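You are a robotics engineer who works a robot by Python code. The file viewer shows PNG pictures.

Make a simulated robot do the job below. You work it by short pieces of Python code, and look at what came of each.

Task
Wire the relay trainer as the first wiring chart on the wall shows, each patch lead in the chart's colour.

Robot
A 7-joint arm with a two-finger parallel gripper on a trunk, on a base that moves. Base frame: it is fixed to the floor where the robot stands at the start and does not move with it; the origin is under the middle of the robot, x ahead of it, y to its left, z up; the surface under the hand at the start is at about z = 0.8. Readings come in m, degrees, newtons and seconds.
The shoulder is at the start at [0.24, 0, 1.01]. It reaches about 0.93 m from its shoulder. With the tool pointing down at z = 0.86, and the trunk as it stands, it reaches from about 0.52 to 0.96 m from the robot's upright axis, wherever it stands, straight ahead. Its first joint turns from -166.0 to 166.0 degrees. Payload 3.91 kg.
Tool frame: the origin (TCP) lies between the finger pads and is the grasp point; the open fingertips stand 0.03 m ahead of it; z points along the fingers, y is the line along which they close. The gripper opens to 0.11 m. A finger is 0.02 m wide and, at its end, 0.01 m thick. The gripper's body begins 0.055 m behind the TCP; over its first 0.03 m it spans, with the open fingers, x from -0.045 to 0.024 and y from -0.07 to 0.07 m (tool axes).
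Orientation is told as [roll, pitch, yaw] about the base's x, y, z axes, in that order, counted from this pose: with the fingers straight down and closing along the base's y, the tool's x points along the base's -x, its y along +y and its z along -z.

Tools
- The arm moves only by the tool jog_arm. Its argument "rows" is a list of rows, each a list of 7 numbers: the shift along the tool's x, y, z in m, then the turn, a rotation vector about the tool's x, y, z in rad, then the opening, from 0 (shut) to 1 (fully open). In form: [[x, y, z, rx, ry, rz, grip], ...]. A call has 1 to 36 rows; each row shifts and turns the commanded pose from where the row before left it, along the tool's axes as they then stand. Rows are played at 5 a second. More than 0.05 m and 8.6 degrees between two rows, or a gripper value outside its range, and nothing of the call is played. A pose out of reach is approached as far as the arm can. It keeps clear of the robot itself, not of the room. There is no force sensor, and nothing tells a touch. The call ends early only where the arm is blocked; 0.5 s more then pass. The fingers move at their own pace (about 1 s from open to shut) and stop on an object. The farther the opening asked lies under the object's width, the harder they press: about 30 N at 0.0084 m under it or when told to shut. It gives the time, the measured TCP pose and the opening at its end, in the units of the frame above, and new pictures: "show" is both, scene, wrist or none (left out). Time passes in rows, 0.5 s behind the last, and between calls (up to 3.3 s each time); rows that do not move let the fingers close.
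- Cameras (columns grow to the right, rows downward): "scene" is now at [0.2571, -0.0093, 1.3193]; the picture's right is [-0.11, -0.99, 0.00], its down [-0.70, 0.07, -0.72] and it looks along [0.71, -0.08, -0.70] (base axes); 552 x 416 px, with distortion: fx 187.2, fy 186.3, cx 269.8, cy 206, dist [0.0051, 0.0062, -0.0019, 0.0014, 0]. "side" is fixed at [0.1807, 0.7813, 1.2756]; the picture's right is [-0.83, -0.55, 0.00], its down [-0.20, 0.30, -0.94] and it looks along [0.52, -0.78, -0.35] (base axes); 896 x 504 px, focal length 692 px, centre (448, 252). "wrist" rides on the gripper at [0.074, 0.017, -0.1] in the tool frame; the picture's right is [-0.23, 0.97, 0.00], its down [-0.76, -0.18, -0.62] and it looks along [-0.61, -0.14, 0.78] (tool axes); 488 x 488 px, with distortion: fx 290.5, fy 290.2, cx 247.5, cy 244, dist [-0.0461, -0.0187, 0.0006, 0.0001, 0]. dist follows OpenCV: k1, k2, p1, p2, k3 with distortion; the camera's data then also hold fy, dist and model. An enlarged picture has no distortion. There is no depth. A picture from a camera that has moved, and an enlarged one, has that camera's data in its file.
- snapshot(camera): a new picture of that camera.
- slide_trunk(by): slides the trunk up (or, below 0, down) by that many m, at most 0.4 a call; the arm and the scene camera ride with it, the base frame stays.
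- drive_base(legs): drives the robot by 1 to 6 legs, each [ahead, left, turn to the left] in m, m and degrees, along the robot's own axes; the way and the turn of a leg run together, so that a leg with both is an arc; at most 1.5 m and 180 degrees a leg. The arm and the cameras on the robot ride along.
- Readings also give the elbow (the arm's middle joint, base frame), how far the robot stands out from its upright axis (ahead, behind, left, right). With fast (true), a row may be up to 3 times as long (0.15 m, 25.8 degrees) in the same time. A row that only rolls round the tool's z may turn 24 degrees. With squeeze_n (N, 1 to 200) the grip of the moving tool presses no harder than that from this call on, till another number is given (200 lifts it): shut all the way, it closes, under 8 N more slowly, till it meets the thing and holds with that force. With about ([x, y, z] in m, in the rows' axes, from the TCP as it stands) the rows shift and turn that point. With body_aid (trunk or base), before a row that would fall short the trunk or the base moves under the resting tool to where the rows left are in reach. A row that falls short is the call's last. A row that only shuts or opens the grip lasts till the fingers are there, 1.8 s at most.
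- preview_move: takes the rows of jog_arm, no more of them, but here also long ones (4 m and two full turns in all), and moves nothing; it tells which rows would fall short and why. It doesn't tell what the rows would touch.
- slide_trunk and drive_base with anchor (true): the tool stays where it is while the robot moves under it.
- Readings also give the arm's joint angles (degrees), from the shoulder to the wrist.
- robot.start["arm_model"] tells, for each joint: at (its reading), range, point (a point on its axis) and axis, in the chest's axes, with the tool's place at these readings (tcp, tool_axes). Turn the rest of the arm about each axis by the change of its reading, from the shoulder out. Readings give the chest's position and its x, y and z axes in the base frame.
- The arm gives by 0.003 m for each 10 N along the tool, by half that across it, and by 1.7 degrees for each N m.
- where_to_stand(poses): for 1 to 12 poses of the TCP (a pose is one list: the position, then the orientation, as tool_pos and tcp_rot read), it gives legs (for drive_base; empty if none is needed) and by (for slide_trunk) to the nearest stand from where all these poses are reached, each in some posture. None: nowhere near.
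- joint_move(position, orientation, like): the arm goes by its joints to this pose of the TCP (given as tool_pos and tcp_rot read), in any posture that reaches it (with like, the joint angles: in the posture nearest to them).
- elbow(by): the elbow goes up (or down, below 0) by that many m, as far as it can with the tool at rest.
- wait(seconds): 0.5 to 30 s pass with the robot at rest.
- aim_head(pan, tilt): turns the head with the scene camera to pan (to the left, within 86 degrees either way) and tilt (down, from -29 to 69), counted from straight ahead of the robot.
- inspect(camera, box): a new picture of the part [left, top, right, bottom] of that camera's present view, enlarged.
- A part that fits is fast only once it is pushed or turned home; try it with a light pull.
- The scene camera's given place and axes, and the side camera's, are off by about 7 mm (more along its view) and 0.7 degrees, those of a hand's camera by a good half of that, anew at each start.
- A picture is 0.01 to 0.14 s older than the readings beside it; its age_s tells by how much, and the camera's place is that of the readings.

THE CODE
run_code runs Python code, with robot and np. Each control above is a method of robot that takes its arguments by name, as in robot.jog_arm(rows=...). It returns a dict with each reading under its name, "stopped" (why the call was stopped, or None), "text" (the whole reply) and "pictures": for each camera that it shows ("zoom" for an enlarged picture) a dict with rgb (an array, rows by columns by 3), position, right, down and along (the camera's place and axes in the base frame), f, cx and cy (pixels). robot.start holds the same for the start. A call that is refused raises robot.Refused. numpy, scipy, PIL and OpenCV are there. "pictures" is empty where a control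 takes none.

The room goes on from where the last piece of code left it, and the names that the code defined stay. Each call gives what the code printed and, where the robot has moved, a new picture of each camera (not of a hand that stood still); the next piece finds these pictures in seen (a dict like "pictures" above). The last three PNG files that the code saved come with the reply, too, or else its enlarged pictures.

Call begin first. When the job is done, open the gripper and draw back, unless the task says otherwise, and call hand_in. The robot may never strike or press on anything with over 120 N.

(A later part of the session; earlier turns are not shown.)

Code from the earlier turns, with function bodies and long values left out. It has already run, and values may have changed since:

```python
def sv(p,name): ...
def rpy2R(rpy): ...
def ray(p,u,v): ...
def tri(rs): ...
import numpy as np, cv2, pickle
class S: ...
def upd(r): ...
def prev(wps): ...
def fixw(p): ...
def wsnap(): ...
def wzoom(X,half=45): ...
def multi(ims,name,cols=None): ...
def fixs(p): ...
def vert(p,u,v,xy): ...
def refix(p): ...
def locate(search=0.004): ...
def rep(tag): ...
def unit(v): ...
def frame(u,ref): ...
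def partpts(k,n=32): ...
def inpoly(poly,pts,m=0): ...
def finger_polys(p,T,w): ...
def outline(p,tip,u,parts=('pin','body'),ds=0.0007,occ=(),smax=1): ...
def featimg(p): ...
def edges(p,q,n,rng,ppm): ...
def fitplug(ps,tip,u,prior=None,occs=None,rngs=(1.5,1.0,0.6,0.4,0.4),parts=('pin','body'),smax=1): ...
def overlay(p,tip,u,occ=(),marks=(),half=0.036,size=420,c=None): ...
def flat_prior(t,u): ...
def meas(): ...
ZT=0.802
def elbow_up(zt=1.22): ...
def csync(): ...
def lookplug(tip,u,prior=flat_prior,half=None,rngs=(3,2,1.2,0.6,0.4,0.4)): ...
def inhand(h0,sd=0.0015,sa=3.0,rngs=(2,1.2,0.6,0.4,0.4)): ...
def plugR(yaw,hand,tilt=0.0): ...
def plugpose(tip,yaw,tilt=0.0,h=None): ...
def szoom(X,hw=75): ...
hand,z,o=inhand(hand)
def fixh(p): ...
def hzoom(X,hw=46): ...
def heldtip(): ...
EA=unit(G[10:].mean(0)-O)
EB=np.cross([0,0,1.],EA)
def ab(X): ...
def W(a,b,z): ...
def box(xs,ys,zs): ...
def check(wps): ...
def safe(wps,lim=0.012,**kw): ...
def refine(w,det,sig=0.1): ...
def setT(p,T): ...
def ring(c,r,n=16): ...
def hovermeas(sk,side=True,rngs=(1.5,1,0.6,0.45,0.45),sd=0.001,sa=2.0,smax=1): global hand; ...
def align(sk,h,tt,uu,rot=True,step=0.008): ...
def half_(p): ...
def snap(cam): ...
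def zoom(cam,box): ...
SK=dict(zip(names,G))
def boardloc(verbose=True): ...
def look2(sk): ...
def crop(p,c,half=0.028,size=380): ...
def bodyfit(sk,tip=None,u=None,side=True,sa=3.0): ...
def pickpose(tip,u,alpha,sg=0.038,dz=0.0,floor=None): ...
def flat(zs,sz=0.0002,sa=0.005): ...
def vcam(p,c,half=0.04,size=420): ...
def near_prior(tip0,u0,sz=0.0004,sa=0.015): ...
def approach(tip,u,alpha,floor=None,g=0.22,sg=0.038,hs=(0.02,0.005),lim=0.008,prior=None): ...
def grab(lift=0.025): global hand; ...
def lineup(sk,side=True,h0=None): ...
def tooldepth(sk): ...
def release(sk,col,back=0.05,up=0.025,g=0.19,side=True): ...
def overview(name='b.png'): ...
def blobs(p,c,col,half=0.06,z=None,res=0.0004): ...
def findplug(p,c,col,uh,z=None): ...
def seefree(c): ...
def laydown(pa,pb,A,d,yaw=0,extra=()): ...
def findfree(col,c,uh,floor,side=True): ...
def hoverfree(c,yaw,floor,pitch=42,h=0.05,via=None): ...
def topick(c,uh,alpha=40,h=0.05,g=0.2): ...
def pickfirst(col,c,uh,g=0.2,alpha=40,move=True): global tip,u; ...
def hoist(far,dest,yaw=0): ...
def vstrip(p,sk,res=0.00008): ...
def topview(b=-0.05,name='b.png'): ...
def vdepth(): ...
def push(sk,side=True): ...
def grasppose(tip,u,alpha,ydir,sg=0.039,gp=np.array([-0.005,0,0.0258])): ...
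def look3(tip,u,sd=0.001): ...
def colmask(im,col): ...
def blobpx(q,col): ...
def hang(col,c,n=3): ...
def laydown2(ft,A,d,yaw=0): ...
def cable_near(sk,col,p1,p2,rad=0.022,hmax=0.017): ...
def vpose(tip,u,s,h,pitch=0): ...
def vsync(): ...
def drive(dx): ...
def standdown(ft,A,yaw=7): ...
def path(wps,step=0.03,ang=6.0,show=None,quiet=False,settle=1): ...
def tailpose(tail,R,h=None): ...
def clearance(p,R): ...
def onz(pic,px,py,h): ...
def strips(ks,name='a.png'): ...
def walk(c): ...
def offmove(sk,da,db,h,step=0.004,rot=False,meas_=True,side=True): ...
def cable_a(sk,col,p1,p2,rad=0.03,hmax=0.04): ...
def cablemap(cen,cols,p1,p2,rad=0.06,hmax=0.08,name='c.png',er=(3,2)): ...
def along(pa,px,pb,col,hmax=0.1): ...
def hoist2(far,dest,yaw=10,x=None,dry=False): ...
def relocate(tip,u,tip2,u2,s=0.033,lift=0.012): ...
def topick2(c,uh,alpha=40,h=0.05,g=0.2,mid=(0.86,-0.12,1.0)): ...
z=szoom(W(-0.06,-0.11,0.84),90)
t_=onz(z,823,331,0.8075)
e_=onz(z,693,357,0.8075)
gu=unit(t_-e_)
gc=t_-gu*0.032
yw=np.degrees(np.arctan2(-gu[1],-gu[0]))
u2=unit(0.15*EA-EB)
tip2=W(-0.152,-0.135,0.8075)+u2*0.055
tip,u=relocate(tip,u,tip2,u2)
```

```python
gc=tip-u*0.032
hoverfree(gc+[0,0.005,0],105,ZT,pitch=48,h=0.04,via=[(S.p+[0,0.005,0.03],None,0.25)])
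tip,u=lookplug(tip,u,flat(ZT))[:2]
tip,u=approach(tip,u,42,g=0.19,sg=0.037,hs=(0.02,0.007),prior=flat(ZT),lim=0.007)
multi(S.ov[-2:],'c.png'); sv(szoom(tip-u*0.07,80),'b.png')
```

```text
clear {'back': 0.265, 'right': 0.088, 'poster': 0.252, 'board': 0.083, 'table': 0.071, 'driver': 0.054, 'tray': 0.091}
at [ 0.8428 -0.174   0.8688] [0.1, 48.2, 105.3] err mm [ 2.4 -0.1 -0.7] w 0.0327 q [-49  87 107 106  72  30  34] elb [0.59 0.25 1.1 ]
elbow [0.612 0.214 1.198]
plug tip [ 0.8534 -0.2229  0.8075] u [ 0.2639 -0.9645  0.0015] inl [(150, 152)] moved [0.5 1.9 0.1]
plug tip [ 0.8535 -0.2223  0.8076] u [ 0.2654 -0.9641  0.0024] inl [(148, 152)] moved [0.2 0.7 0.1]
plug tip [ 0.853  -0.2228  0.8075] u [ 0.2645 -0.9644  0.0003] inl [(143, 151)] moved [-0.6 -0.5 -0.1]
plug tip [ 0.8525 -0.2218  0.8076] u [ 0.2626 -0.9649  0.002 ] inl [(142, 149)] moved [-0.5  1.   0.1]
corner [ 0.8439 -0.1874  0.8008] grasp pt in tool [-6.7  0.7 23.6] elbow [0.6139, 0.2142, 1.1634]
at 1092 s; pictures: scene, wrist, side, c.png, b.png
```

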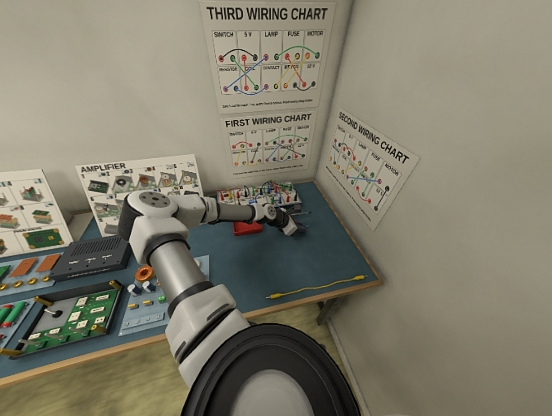

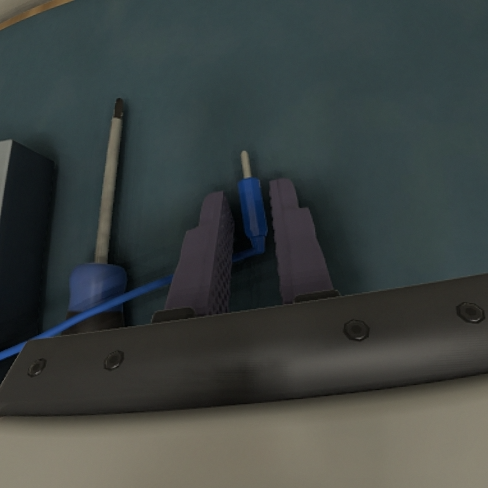

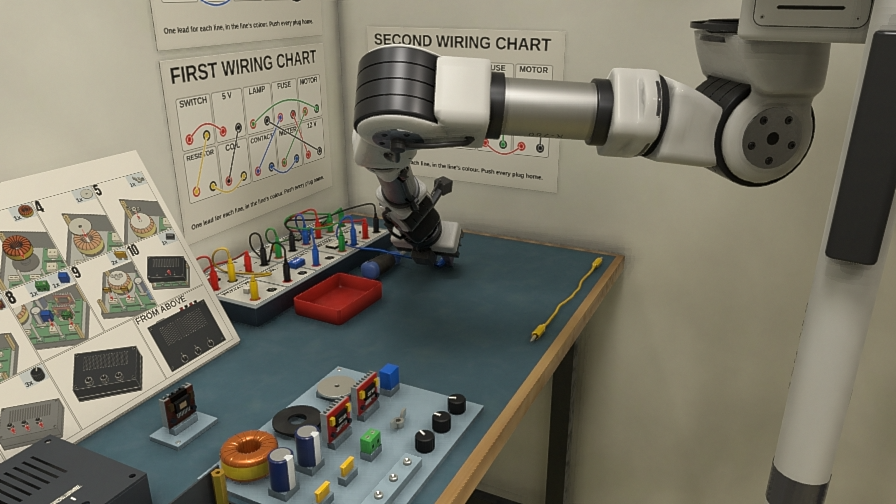

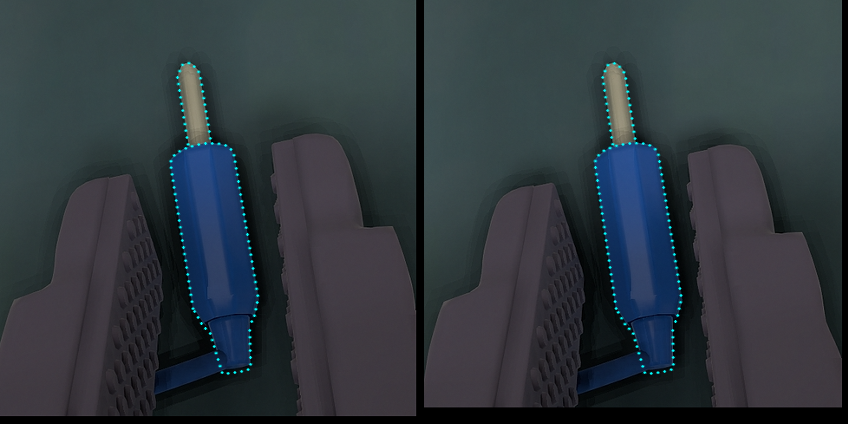

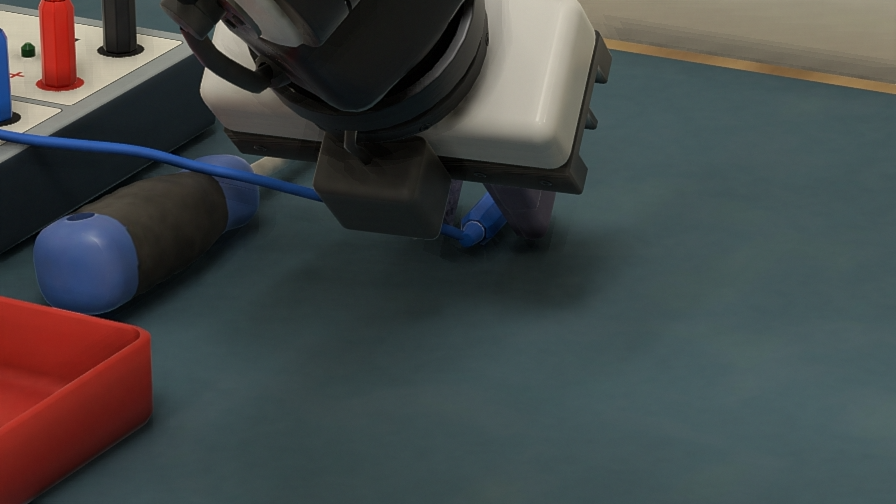

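```python
o=grab(); multi([o],'a.png')
assert 0.009<S.last['grip_width']<0.0112
Rf=plugR(7,hand)
wps=[tailpose(W(-0.135,-0.12,0.885),rpy2R([0,30,95])),tailpose(W(-0.11,-0.09,0.92),rpy2R([0,-5,60])),tailpose(W(-0.09,-0.05,0.93),rpy2R([0,-30,25])),tailpose(W(-0.06,-0.015,0.93),Rf),plugpose(SK['F5']+[0,0,0.03],7)]
safe(wps,step=0.009,ang=5,settle=4,lim=0.01); sv(szoom(W(-0.02,-0.05,0.87),90),'b.png'); sv(hzoom(W(-0.04,-0.04,ZT)),'c.png')
```

```text
width 0.0098
in hand tip [18.408   0.8201 52.6676] u [0.6761 0.0094 0.7368] alpha 42.5 grasp pt [-7.2823  0.4621 24.6698] [(78, 79)]
clear {'back': 0.216, 'right': 0.161, 'poster': 0.204, 'board': 0.077, 'table': 0.061, 'driver': 0.045, 'tray': 0.083}
at [ 0.9542 -0.0427  0.9156] [-0.5, -42.5, 7.3] err mm [-0.4 -2.3 -1.1] w 0.0098 q [-40 106 113 104 128  55  89] elb [0.62 0.2  1.22]
at 1104 s; pictures: scene, wrist, side, a.png, b.png, c.png
```

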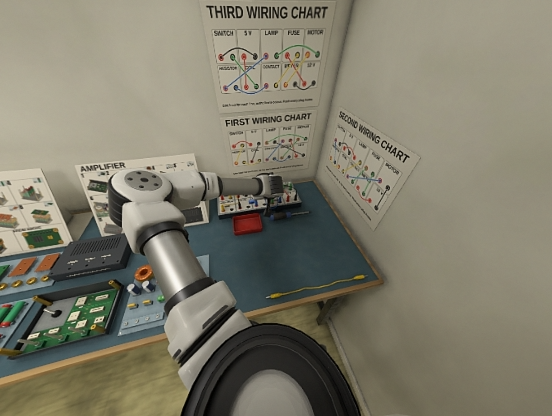

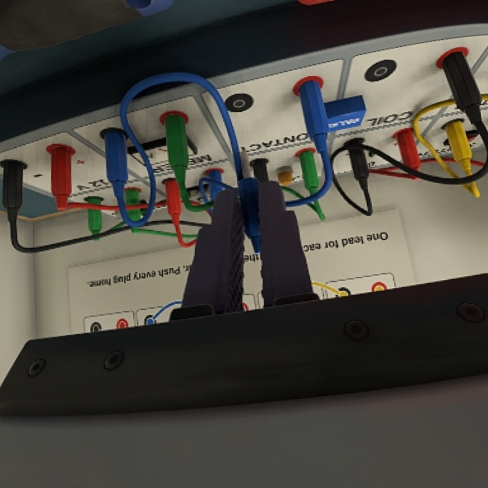

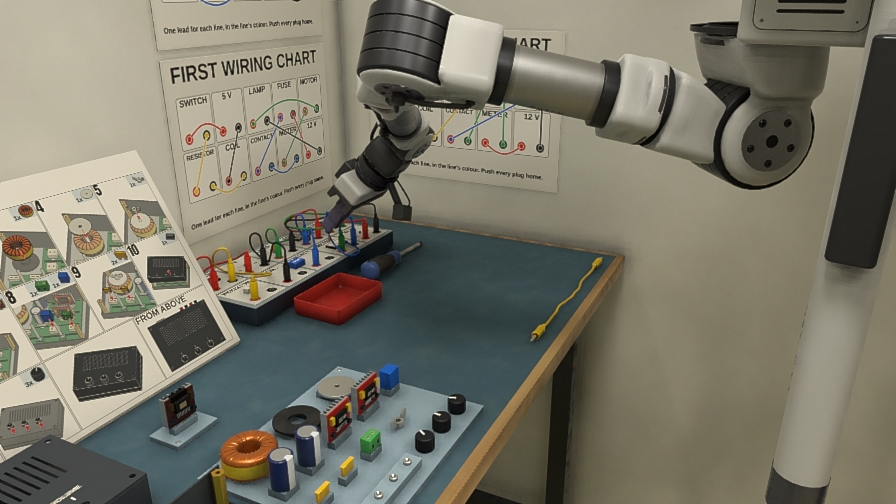

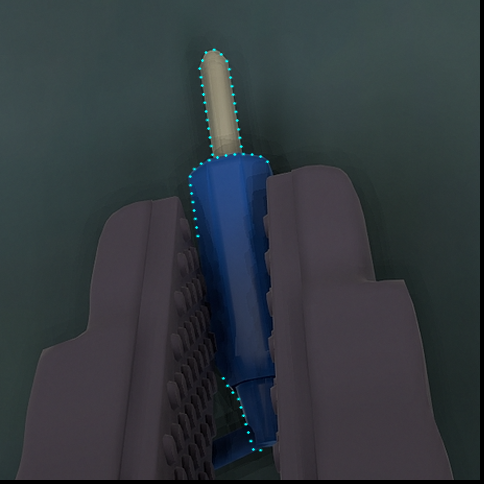

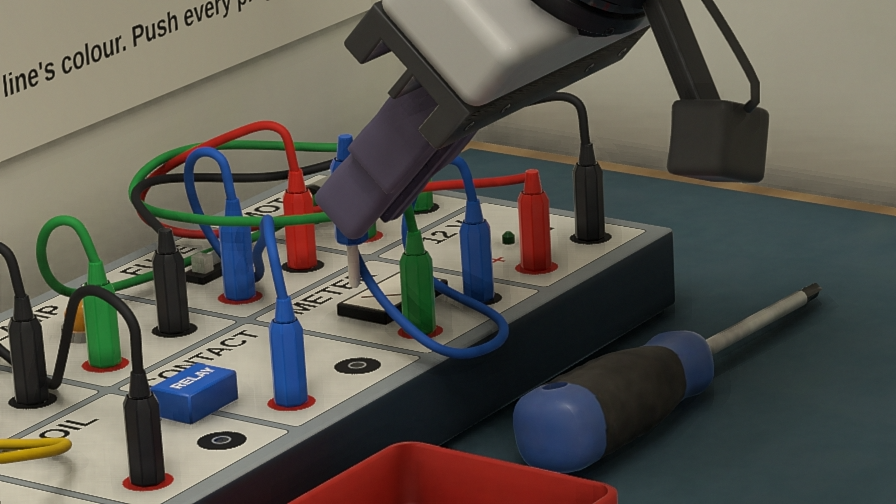

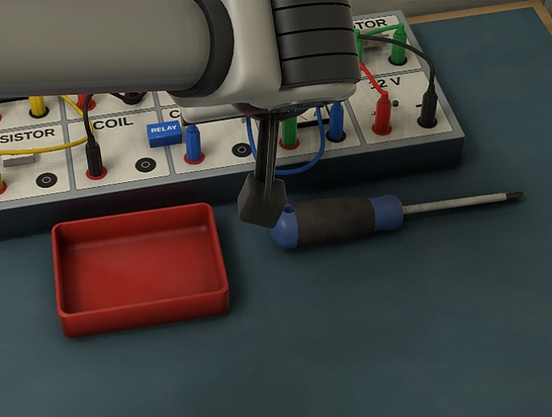

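```python
p1=szoom(SK['F5']+[0,0,0.04],45); p2=wzoom(SK['F5']+[0,0,0.03],110); sv(p1,'a.png'); sv(p2,'b.png'); print(ab(heldtip()[None]))
```

```text
[[-0.0003 -0.0204  0.8648]]
at 1104 s; pictures: a.png, b.png
```

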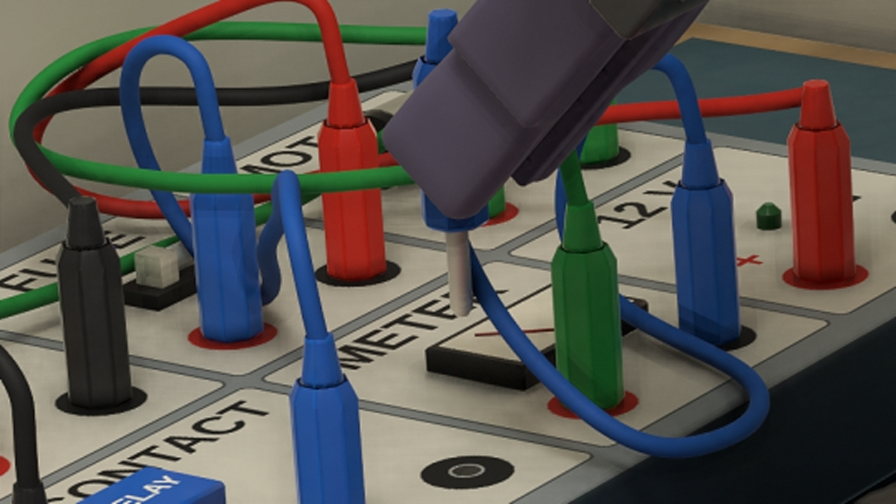

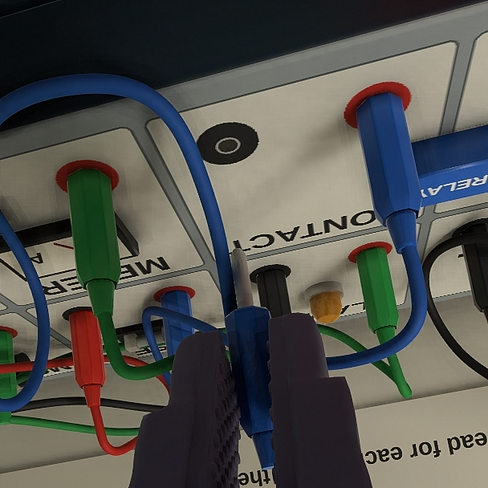

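```python
wps=[tailpose(W(-0.025,-0.04,0.97),Rf),tailpose(W(-0.02,-0.08,1.04),Rf),tailpose(W(0.0,-0.09,1.075),Rf),tailpose(W(0.07,-0.06,1.06),Rf),tailpose(W(0.09,-0.03,1.01),Rf)]
safe(wps,step=0.01,settle=3); sv(szoom(W(0.02,-0.06,0.93),130),'a.png')
wps=[tailpose(W(0.06,-0.02,0.98),Rf),tailpose(W(0.0,-0.019,0.97),Rf),plugpose(SK['F5']+[0,0,0.03],7)]
safe(wps,step=0.007,settle=3); sv(szoom(W(0.01,-0.05,0.88),80),'b.png')
```

```text
clear {'back': 0.126, 'right': 0.195, 'poster': 0.202, 'board': 0.122, 'table': 0.12, 'driver': 0.112, 'tray': 0.1}
at [ 1.0469 -0.0432  1.0047] [-0.6, -42.5, 7.4] err mm [ 1.6 -2.8 -1.6] w 0.0098 q [-35 100  98  83 117  61 114] elb [0.64 0.18 1.19]
clear {'back': 0.129, 'right': 0.256, 'poster': 0.196, 'board': 0.117, 'table': 0.116, 'driver': 0.107, 'tray': 0.095}
at [ 0.9555 -0.041   0.916 ] [-0.5, -42.5, 7.3] err mm [ 0.9 -0.6 -0.7] w 0.0098 q [-44  95 104 104 132  63  97] elb [0.61 0.22 1.16]
at 1119 s; pictures: scene, wrist, side, a.png, b.png
```

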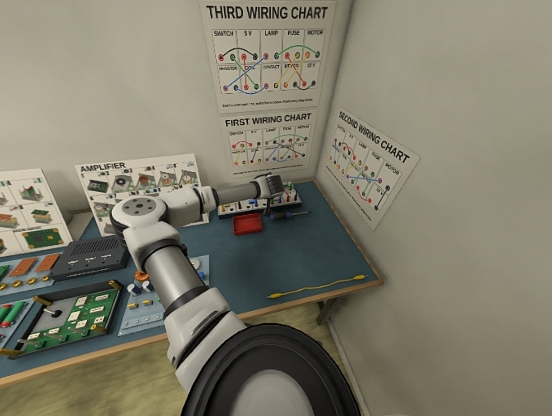

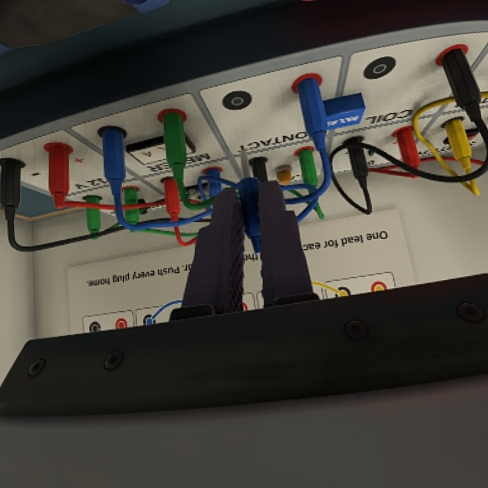

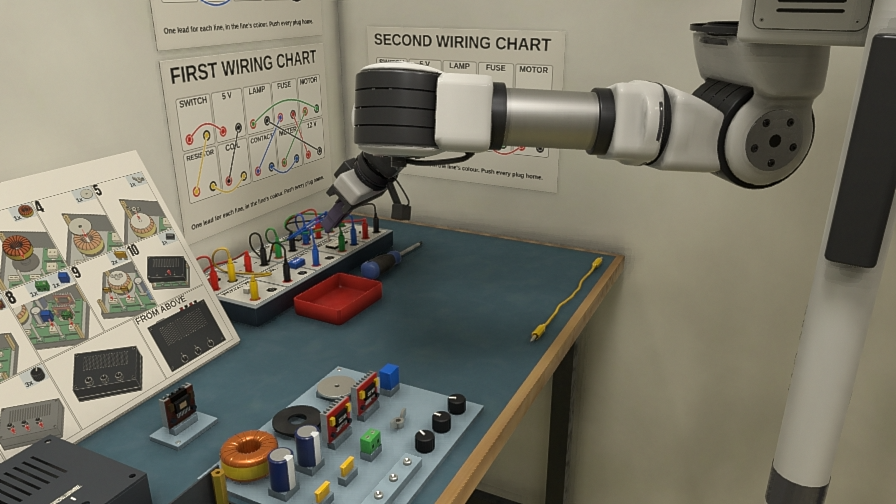

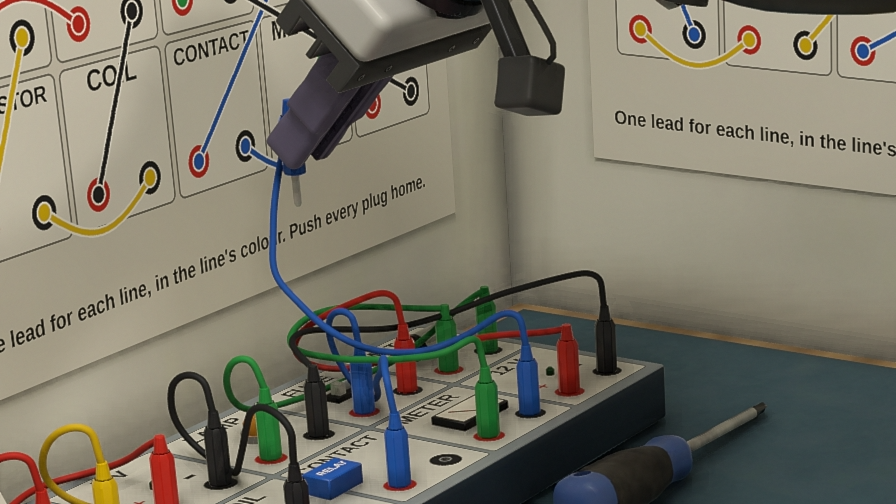

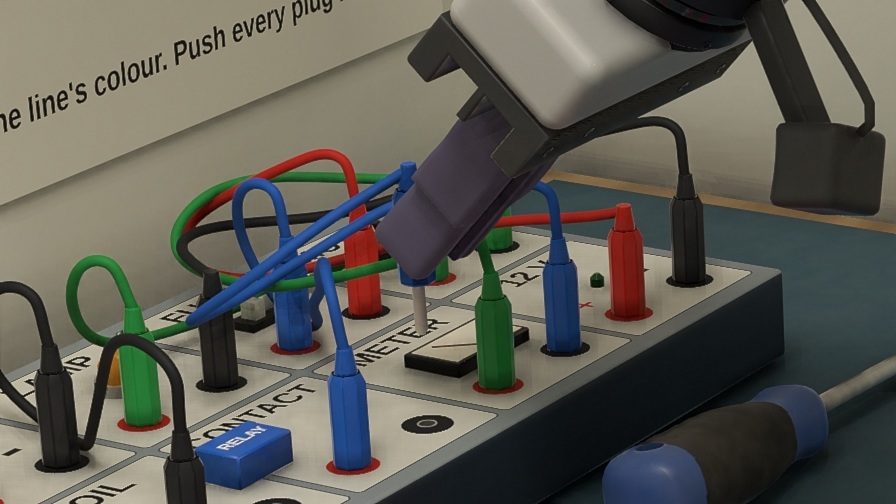

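```python
csync(); safe([plugpose(SK['F5']+[0,0,0.024],7)],step=0.006,settle=2,quiet=True)
lineup('F5'); sv(szoom(W(0.01,-0.03,0.87),70),'b.png')
```

```text
sockets ['F5', 'F3'] corr mm [-0.1 -0.6  0. ] maxres 0.3
  tip-socket mm [-0.35 -0.83 23.68] tilt deg [-1.2 -0.2] inl [(74, 80), (49, 69)] hand tip [18.8  0.5 53. ] alpha 43.7
  sockets ['F5', 'F3'] corr mm [-0.7  0.5  0.5] maxres 0.3
  tip-socket mm [0.26 0.72 7.93] tilt deg [-0.5 -0.2] inl [(74, 81), (47, 65)] hand tip [19.   0.5 52.7] alpha 44.0
  sockets ['F3'] corr mm [ 0.2 -0.1  0.3] maxres 0.0
  tip-socket mm [ 0.08 -0.48  3.14] tilt deg [-0.2 -0.2] inl [(73, 78), (43, 65)] hand tip [18.9  0.5 52.8] alpha 43.7
at 1122 s; pictures: scene, wrist, side, a.png, b.png
```

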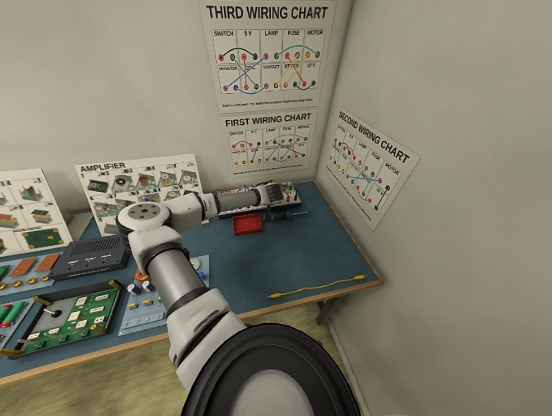

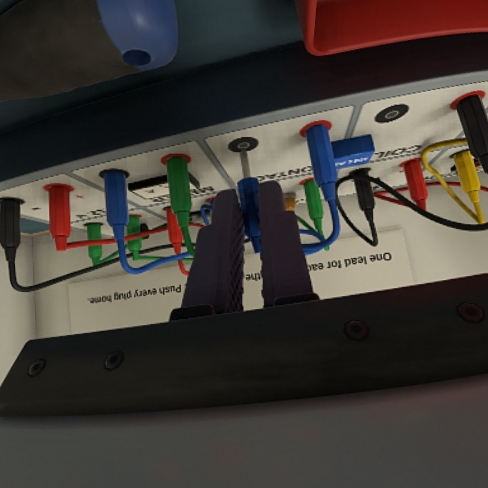

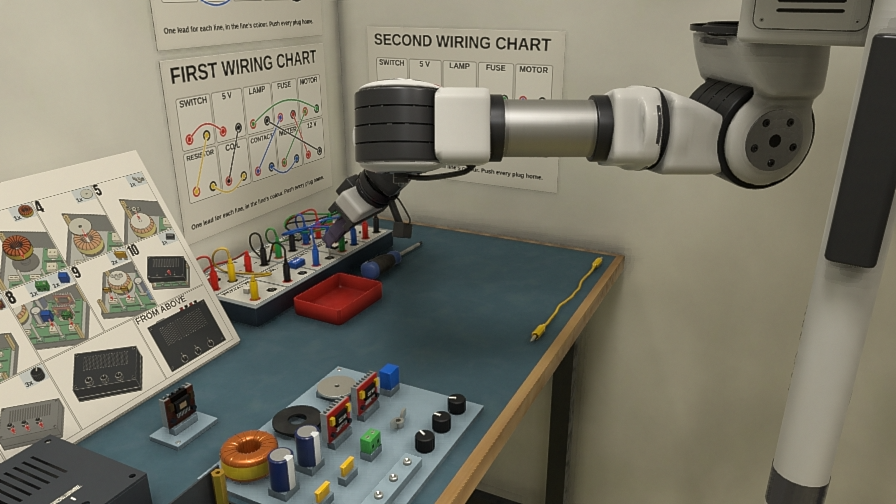

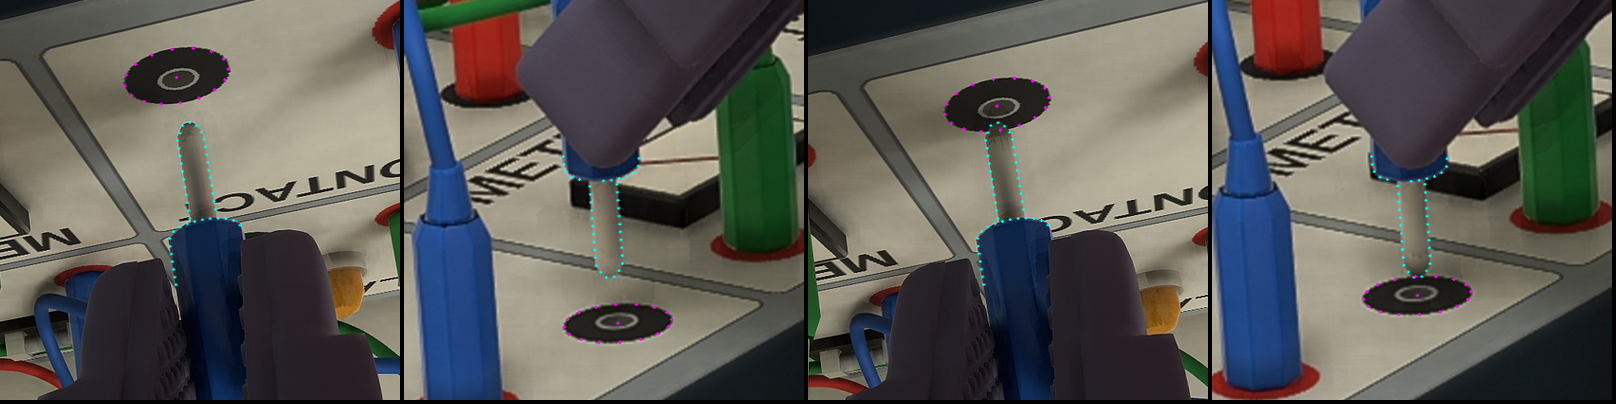

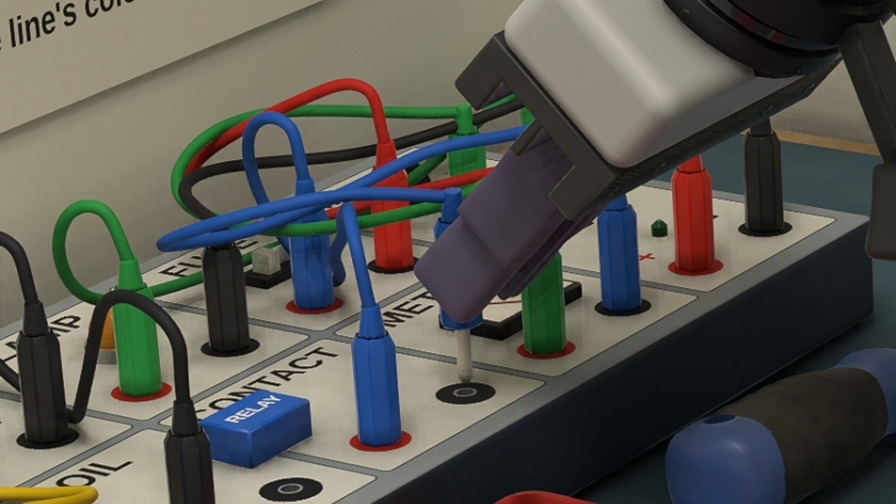

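```python
push('F5'); release('F5','blue',g=0.18); overview('b.png'); strips(['B0','F4','F5','F6','F7','B5'],'c.png')
```

```text
depths [4.3, 11.6, 17.5, 16.9] last cmd 25 under light pull 17.3
at [ 0.9186 -0.0444  0.9286] [-0.6, -43.5, 7.4] err mm [-1.2 -0.4 -2.4] w 0.0197 q [-47  98 102 113 133  67  93] elb [0.6  0.24 1.17]
  depth mm 16.54 tilt [-0.5 -0.1] [(91, 107), (86, 103)] tool says [-35.1  -3.2  42.8] cmd [-34.2  -3.8  44.3]
at 1132 s; pictures: scene, wrist, side, a.png, b.png, c.png
```

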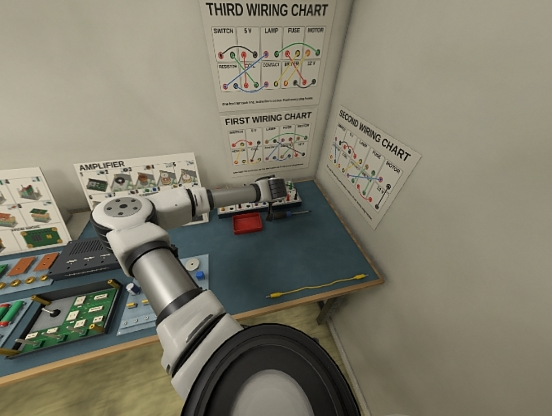

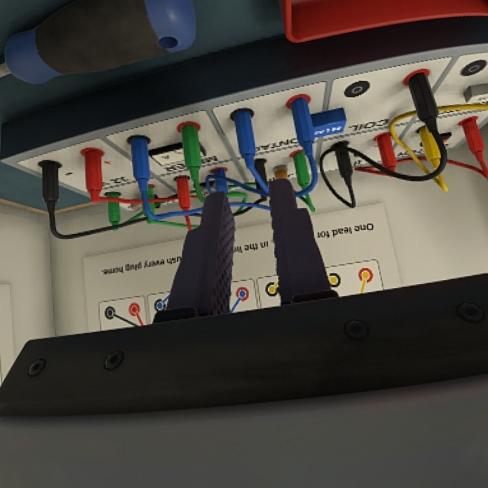

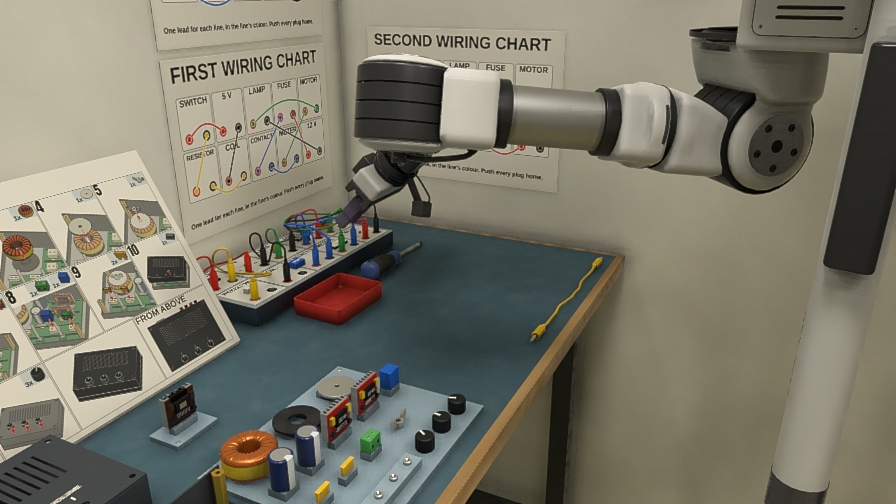

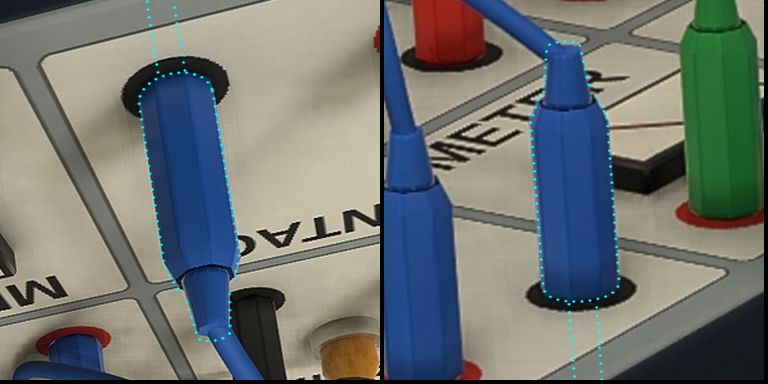

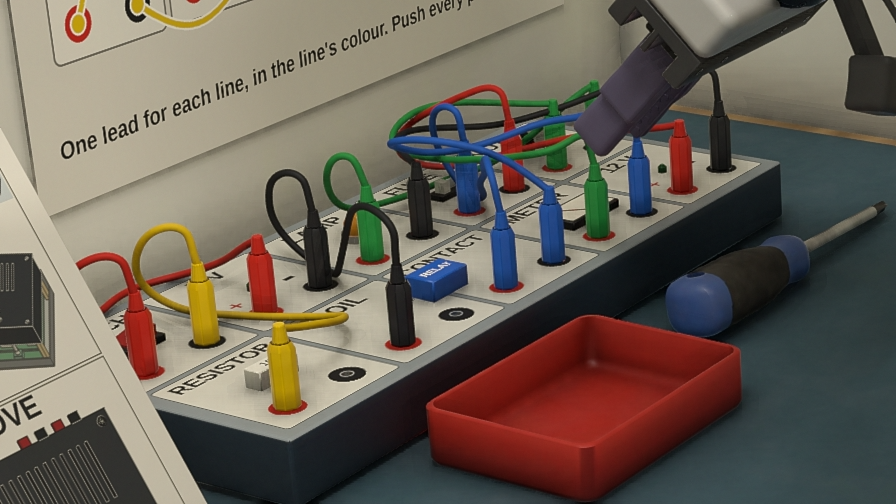

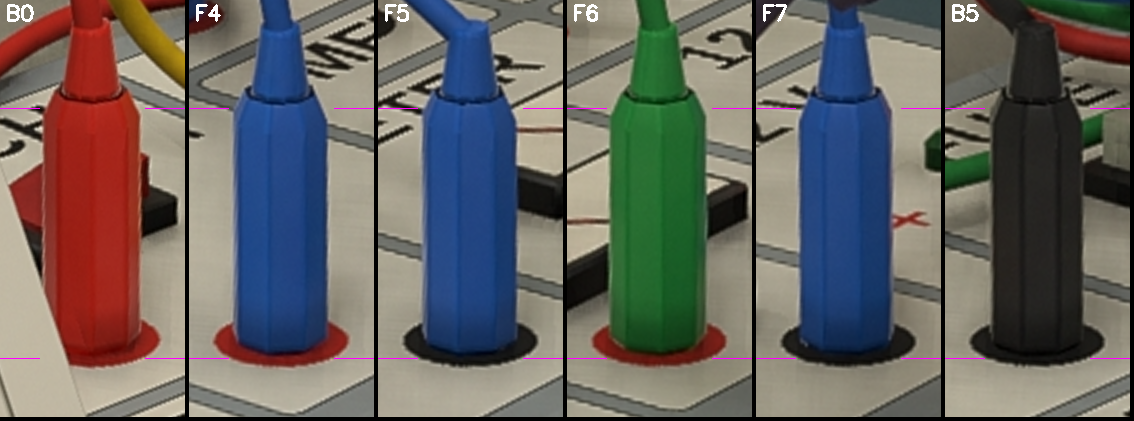

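```python
safe([(S.p+[-0.04,0,0.04],None,0.2),([0.82,-0.1,1.0],rpy2R([0,-10,40]))],step=0.025,ang=7,settle=2)
drive(-0.085)
z=fixs(zoom('side',[440,225,640,338])); sv(z,'a.png')
yc=np.array([0.60,-0.343]); yu=np.array([0.12,-0.99,0])
p_,R_=pickpose(np.array([yc[0],yc[1],ZT+0.0055])+unit(yu)*0.032,unit(yu),40,dz=0.05)
wps=[([0.72,-0.2,1.0],rpy2R([0,15,70])),(p_+[0.02,0,0.07],R_),(p_,R_),(p_-[0,0,0.05],R_)]
print({k:round(float(v),3) for k,v in check(wps).items()},prev(wps))
```

```text
clear {'back': 0.256, 'right': 0.212, 'poster': 0.227, 'board': 0.152, 'table': 0.132, 'driver': 0.127, 'tray': 0.122}
at [ 0.8202 -0.1003  0.9982] [0.0, -10.1, 39.9] err mm [ 0.2 -0.3 -1.8] w 0.0197 q [-39 101  88 107  88  92  72] elb [0.62 0.2  1.2 ]
base [0.0064, -0.003, 0.0] None
{'back': 0.309, 'right': 0.106, 'poster': 0.354, 'board': 0.239, 'table': 0.027, 'driver': 0.223, 'tray': 0.237} every row is in reach
at 1137 s; pictures: scene, wrist, side, a.png
```

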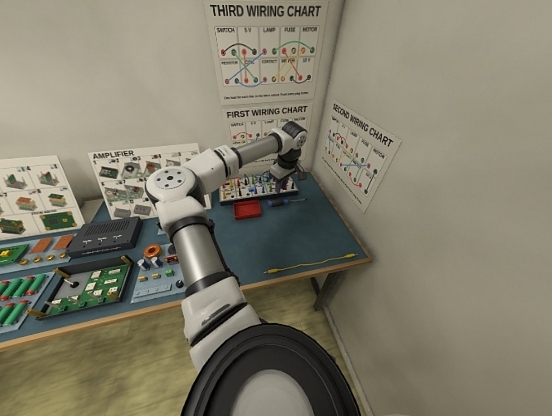

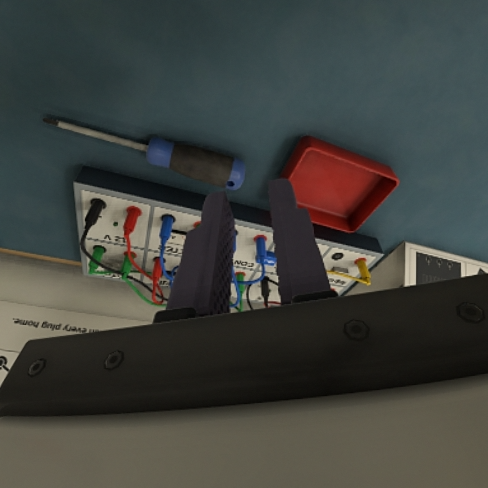

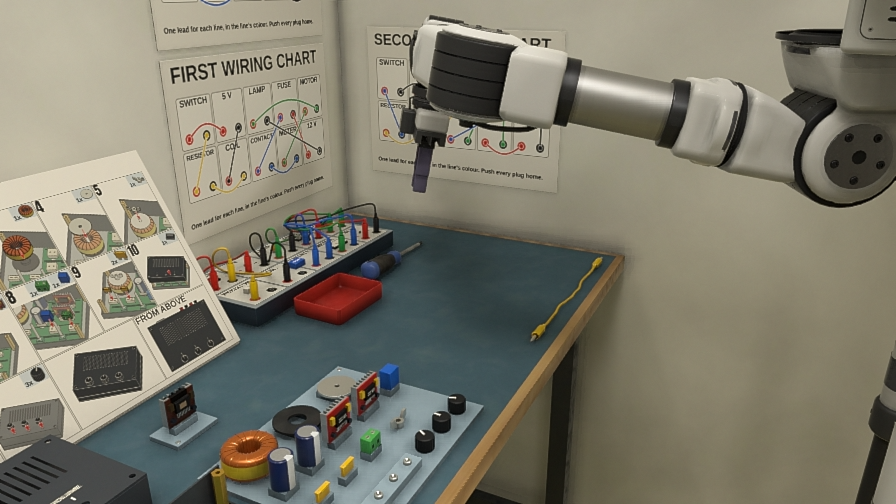

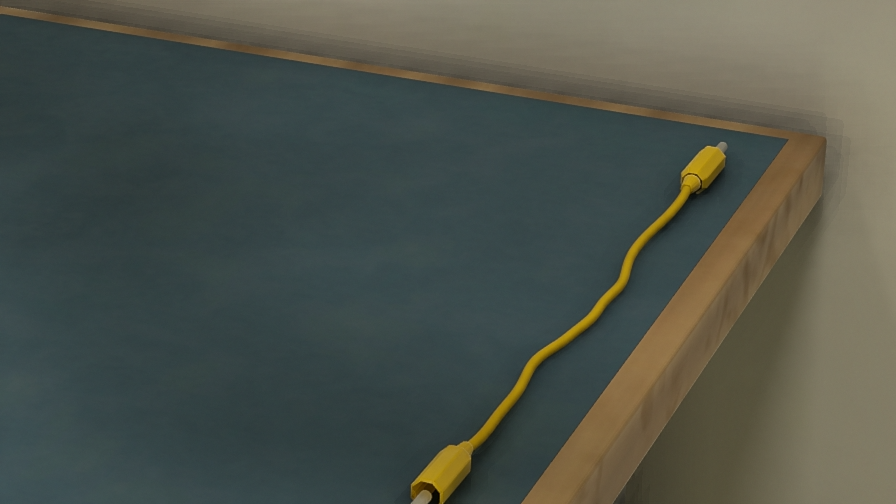

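```python
safe(wps[:2],step=0.025,ang=6,settle=1); elbow_up(1.22); safe([wps[2]],step=0.015,settle=3,quiet=True); elbow_up(1.17)
print(S.last['joint angles']); sv(wzoom([yc[0],yc[1],0.8075],70),'b.png')
```

```text
clear {'back': 0.309, 'right': 0.106, 'poster': 0.354, 'board': 0.239, 'table': 0.147, 'driver': 0.223, 'tray': 0.237}
at [ 0.6181 -0.3206  0.9488] [0.3, 49.9, 97.3] err mm [0.8 0.  1.1] w 0.0197 q [-37  92  98 125 100  32 -10] elb [0.55 0.19 1.13]
elbow [0.551 0.172 1.206]
elbow [0.568 0.158 1.174]
[-31.0, 100.5, 114.6, 125.9, 125.6, 16.6, -35.8]
at 1146 s; pictures: scene, wrist, side, b.png
```

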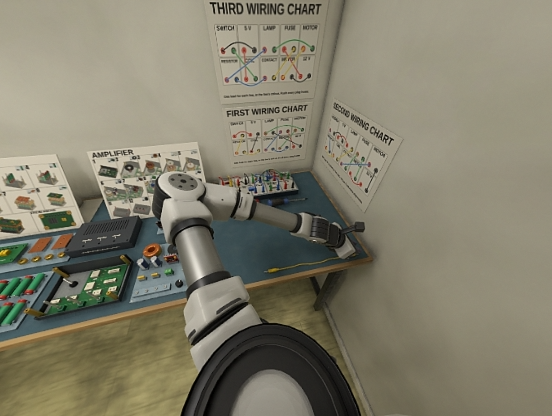

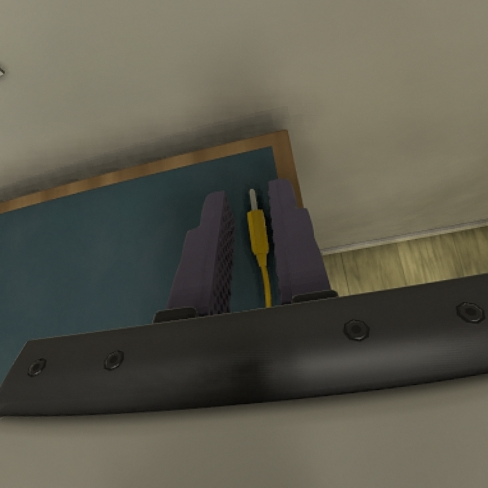

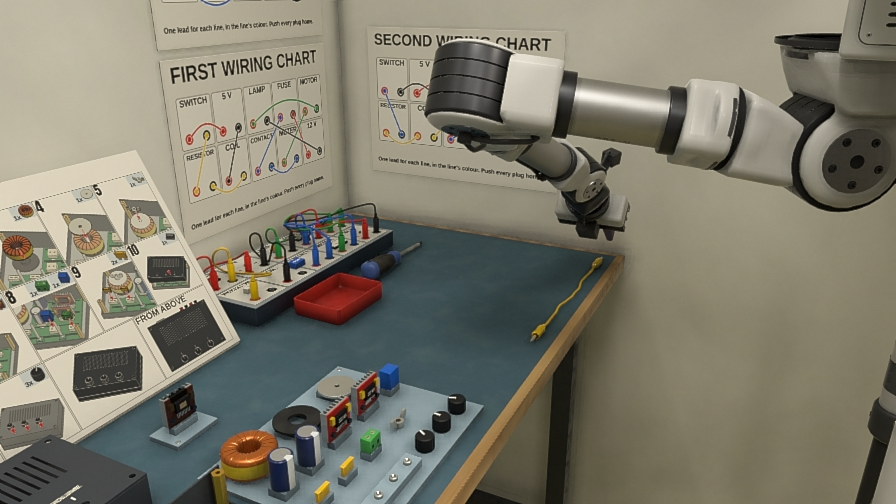

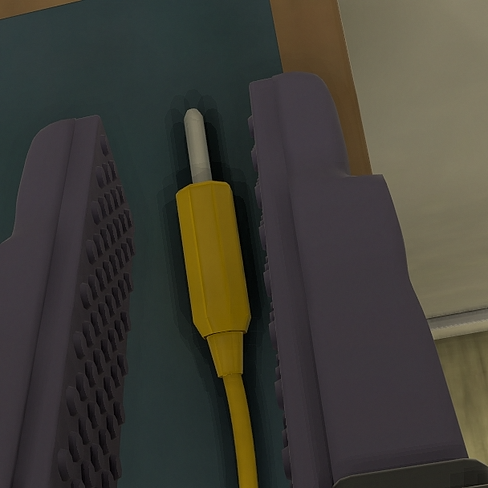

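```python
pickfirst('yellow',yc,yu,g=0.2,alpha=40,move=False)
hoist2((0.572,-0.065),(0.82,-0.12),x=0.6,dry=True)
```

```text
blob [ 0.606  -0.34    0.8075] [ 0.1162 -0.9932  0.    ] 347 off [6. 3.]
plug tip [ 0.6087 -0.3726  0.8076] u [ 0.1085 -0.9941  0.0035] inl [(144, 150)] moved [-0.9 -0.8  0.1]
plug tip [ 0.6085 -0.3718  0.8076] u [ 0.108  -0.9941  0.0033] inl [(142, 150)] moved [-0.3  0.8  0. ]
plug tip [ 0.6082 -0.3717  0.8077] u [ 0.1084 -0.9941  0.0036] inl [(140, 149)] moved [-0.3  0.1  0. ]
corner [ 0.6033 -0.3338  0.8003] grasp pt in tool [-4.3 -0.8 25.6] elbow [0.5691, 0.1637, 1.1172]
q [-31.3, 92.2, 118.8, 121.9, 130.7, 16.0, -31.5]
width 0.0097
in hand tip [20.919   1.4926 54.1039] u [0.6603 0.0247 0.7506] alpha 41.3 grasp pt [-4.1729  0.5526 25.5817] [(83, 85)]
{'back': 0.377, 'right': 0.115, 'poster': 0.451, 'board': 0.311, 'table': 0.063, 'driver': 0.253, 'tray': 0.271} every row is in reach
at 1152 s; pictures: scene, wrist, side, c.png
```

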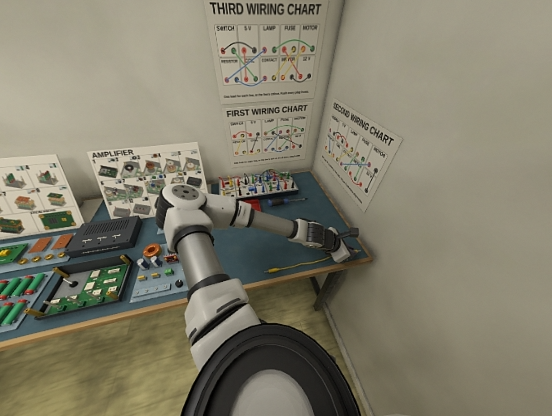

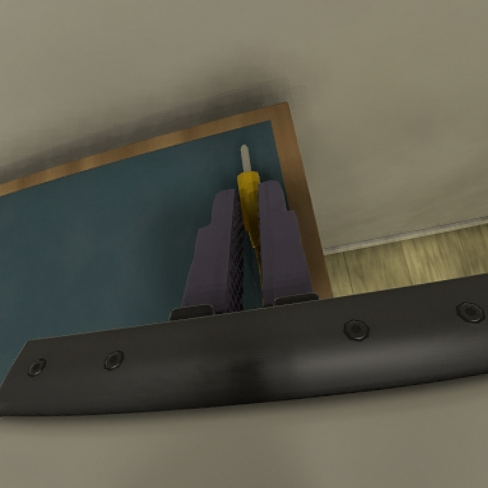

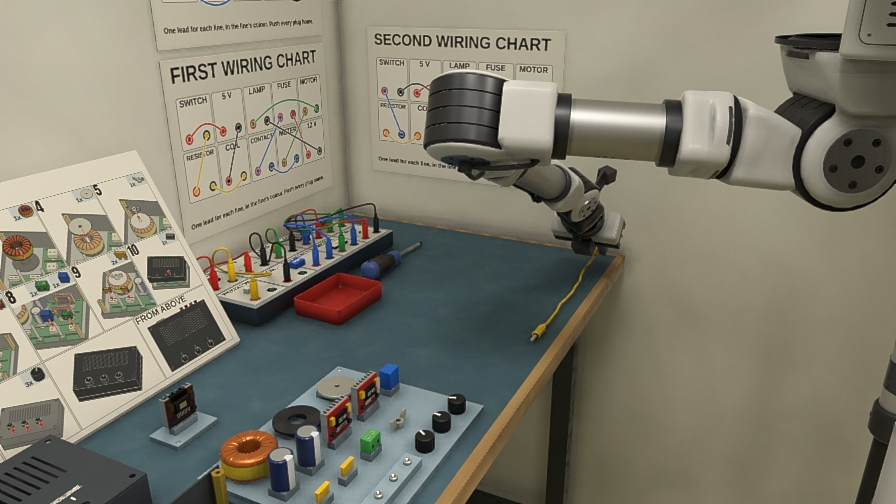

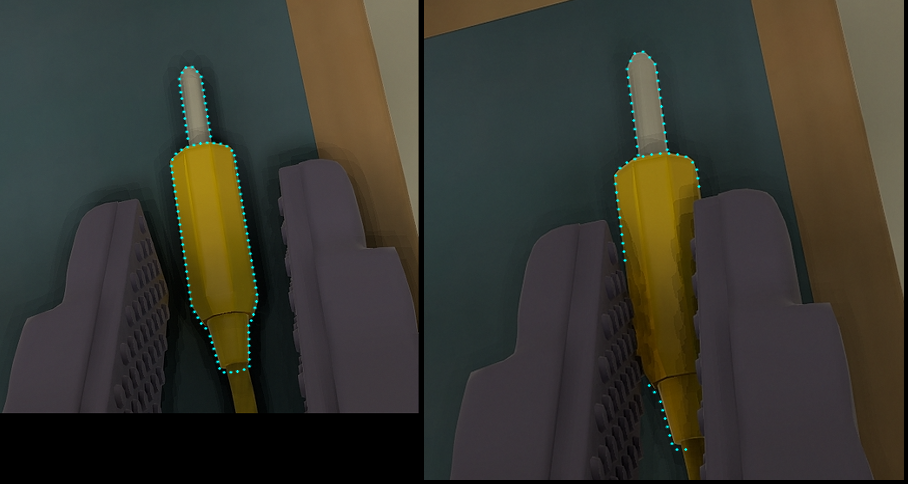

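```python
hoist2((0.572,-0.065),(0.80,-0.14),x=0.62)
drive(0.07)
upd(robot.wait(seconds=4)); c=heldtip()+[0.015,0.02,-0.19]; a,b=seefree(c); multi([a,b],'a.png'); print(heldtip())
```

```text
clear {'back': 0.399, 'right': 0.115, 'poster': 0.463, 'board': 0.311, 'table': 0.063, 'driver': 0.252, 'tray': 0.27}
at [ 0.7812 -0.145   1.1426] [-1.3, -41.3, 11.2] err mm [ 0.9 -1.4  3.1] w 0.0097 q [-37 110  78 111 109  90  94] elb [0.54 0.18 1.26]
base [0.0724, 0.0015, -0.0] None
[ 0.8013 -0.1408  1.0864]
at 1168 s; pictures: scene, wrist, side, a.png
```

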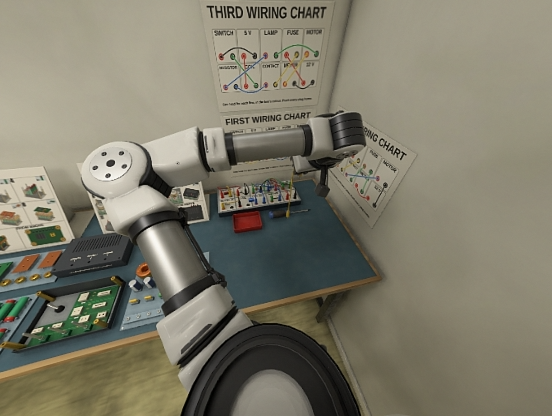

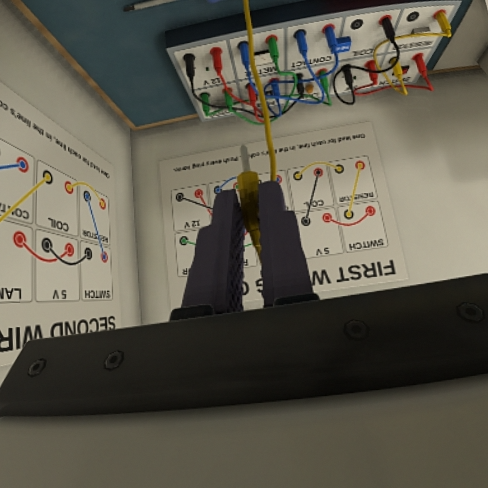

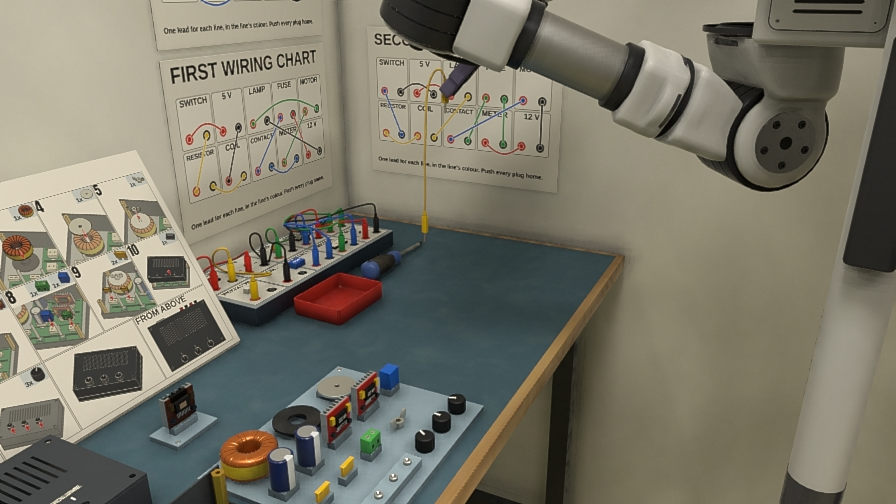

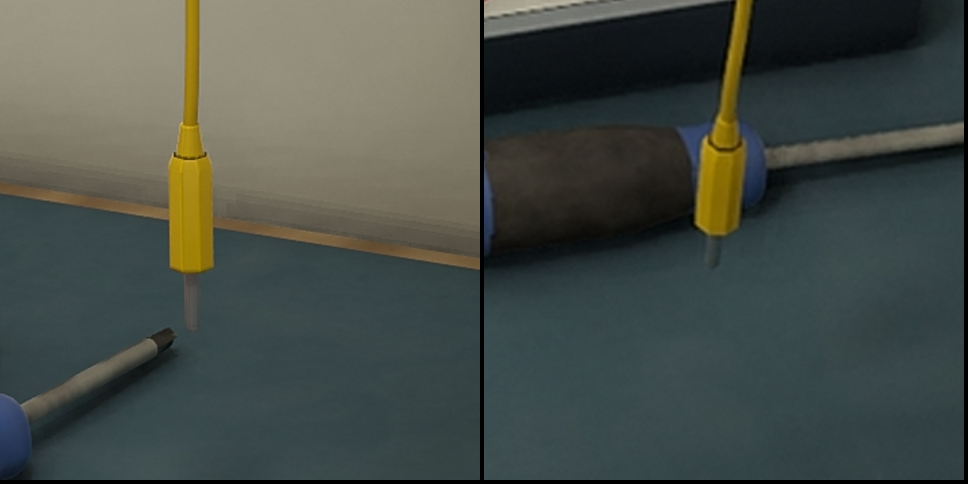

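```python
ft,e=tri([ray(S.fa,191,329),ray(S.fb,712-484,267)]); print(ft,e,ft-heldtip())
A=W(-0.148,-0.085,ZT); d=unit(EB-0.1*EA)
laydown2(ft,A,d,yaw=11); print(ab(heldtip()[None]))
safe([plugpose(W(-0.17,0.01,0.925),20),plugpose(W(-0.145,0.04,0.905),28)],step=0.006,settle=3,quiet=True)
sv(szoom(W(-0.10,0.0,0.84),110),'a.png')
safe([plugpose(W(-0.08,0.07,0.895),35),plugpose(W(-0.035,0.07,0.882),35),plugpose(SK['F3']+[0,0,0.03],32)],step=0.006,settle=3)
sv(szoom(W(-0.06,0.02,0.85),100),'b.png'); sv(hzoom(W(-0.08,0.0,ZT)),'c.png')
```

```text
[ 0.8323 -0.1221  0.8688] [np.float64(0.0004435767672975665), np.float64(0.00044357676729749913)] [ 0.031   0.0187 -0.2176]
[[-0.188  -0.0301  0.957 ]]
clear {'back': 0.196, 'right': 0.282, 'poster': 0.172, 'board': 0.112, 'table': 0.121, 'driver': 0.111, 'tray': 0.098}
at [0.9496 0.0255 0.9199] [-1.7, -41.0, 33.1] err mm [-0.7 -1.8  0. ] w 0.0097 q [-44  93 101  98 131  78  84] elb [0.6  0.22 1.15]
at 1192 s; pictures: scene, wrist, side, a.png, b.png, c.png
```

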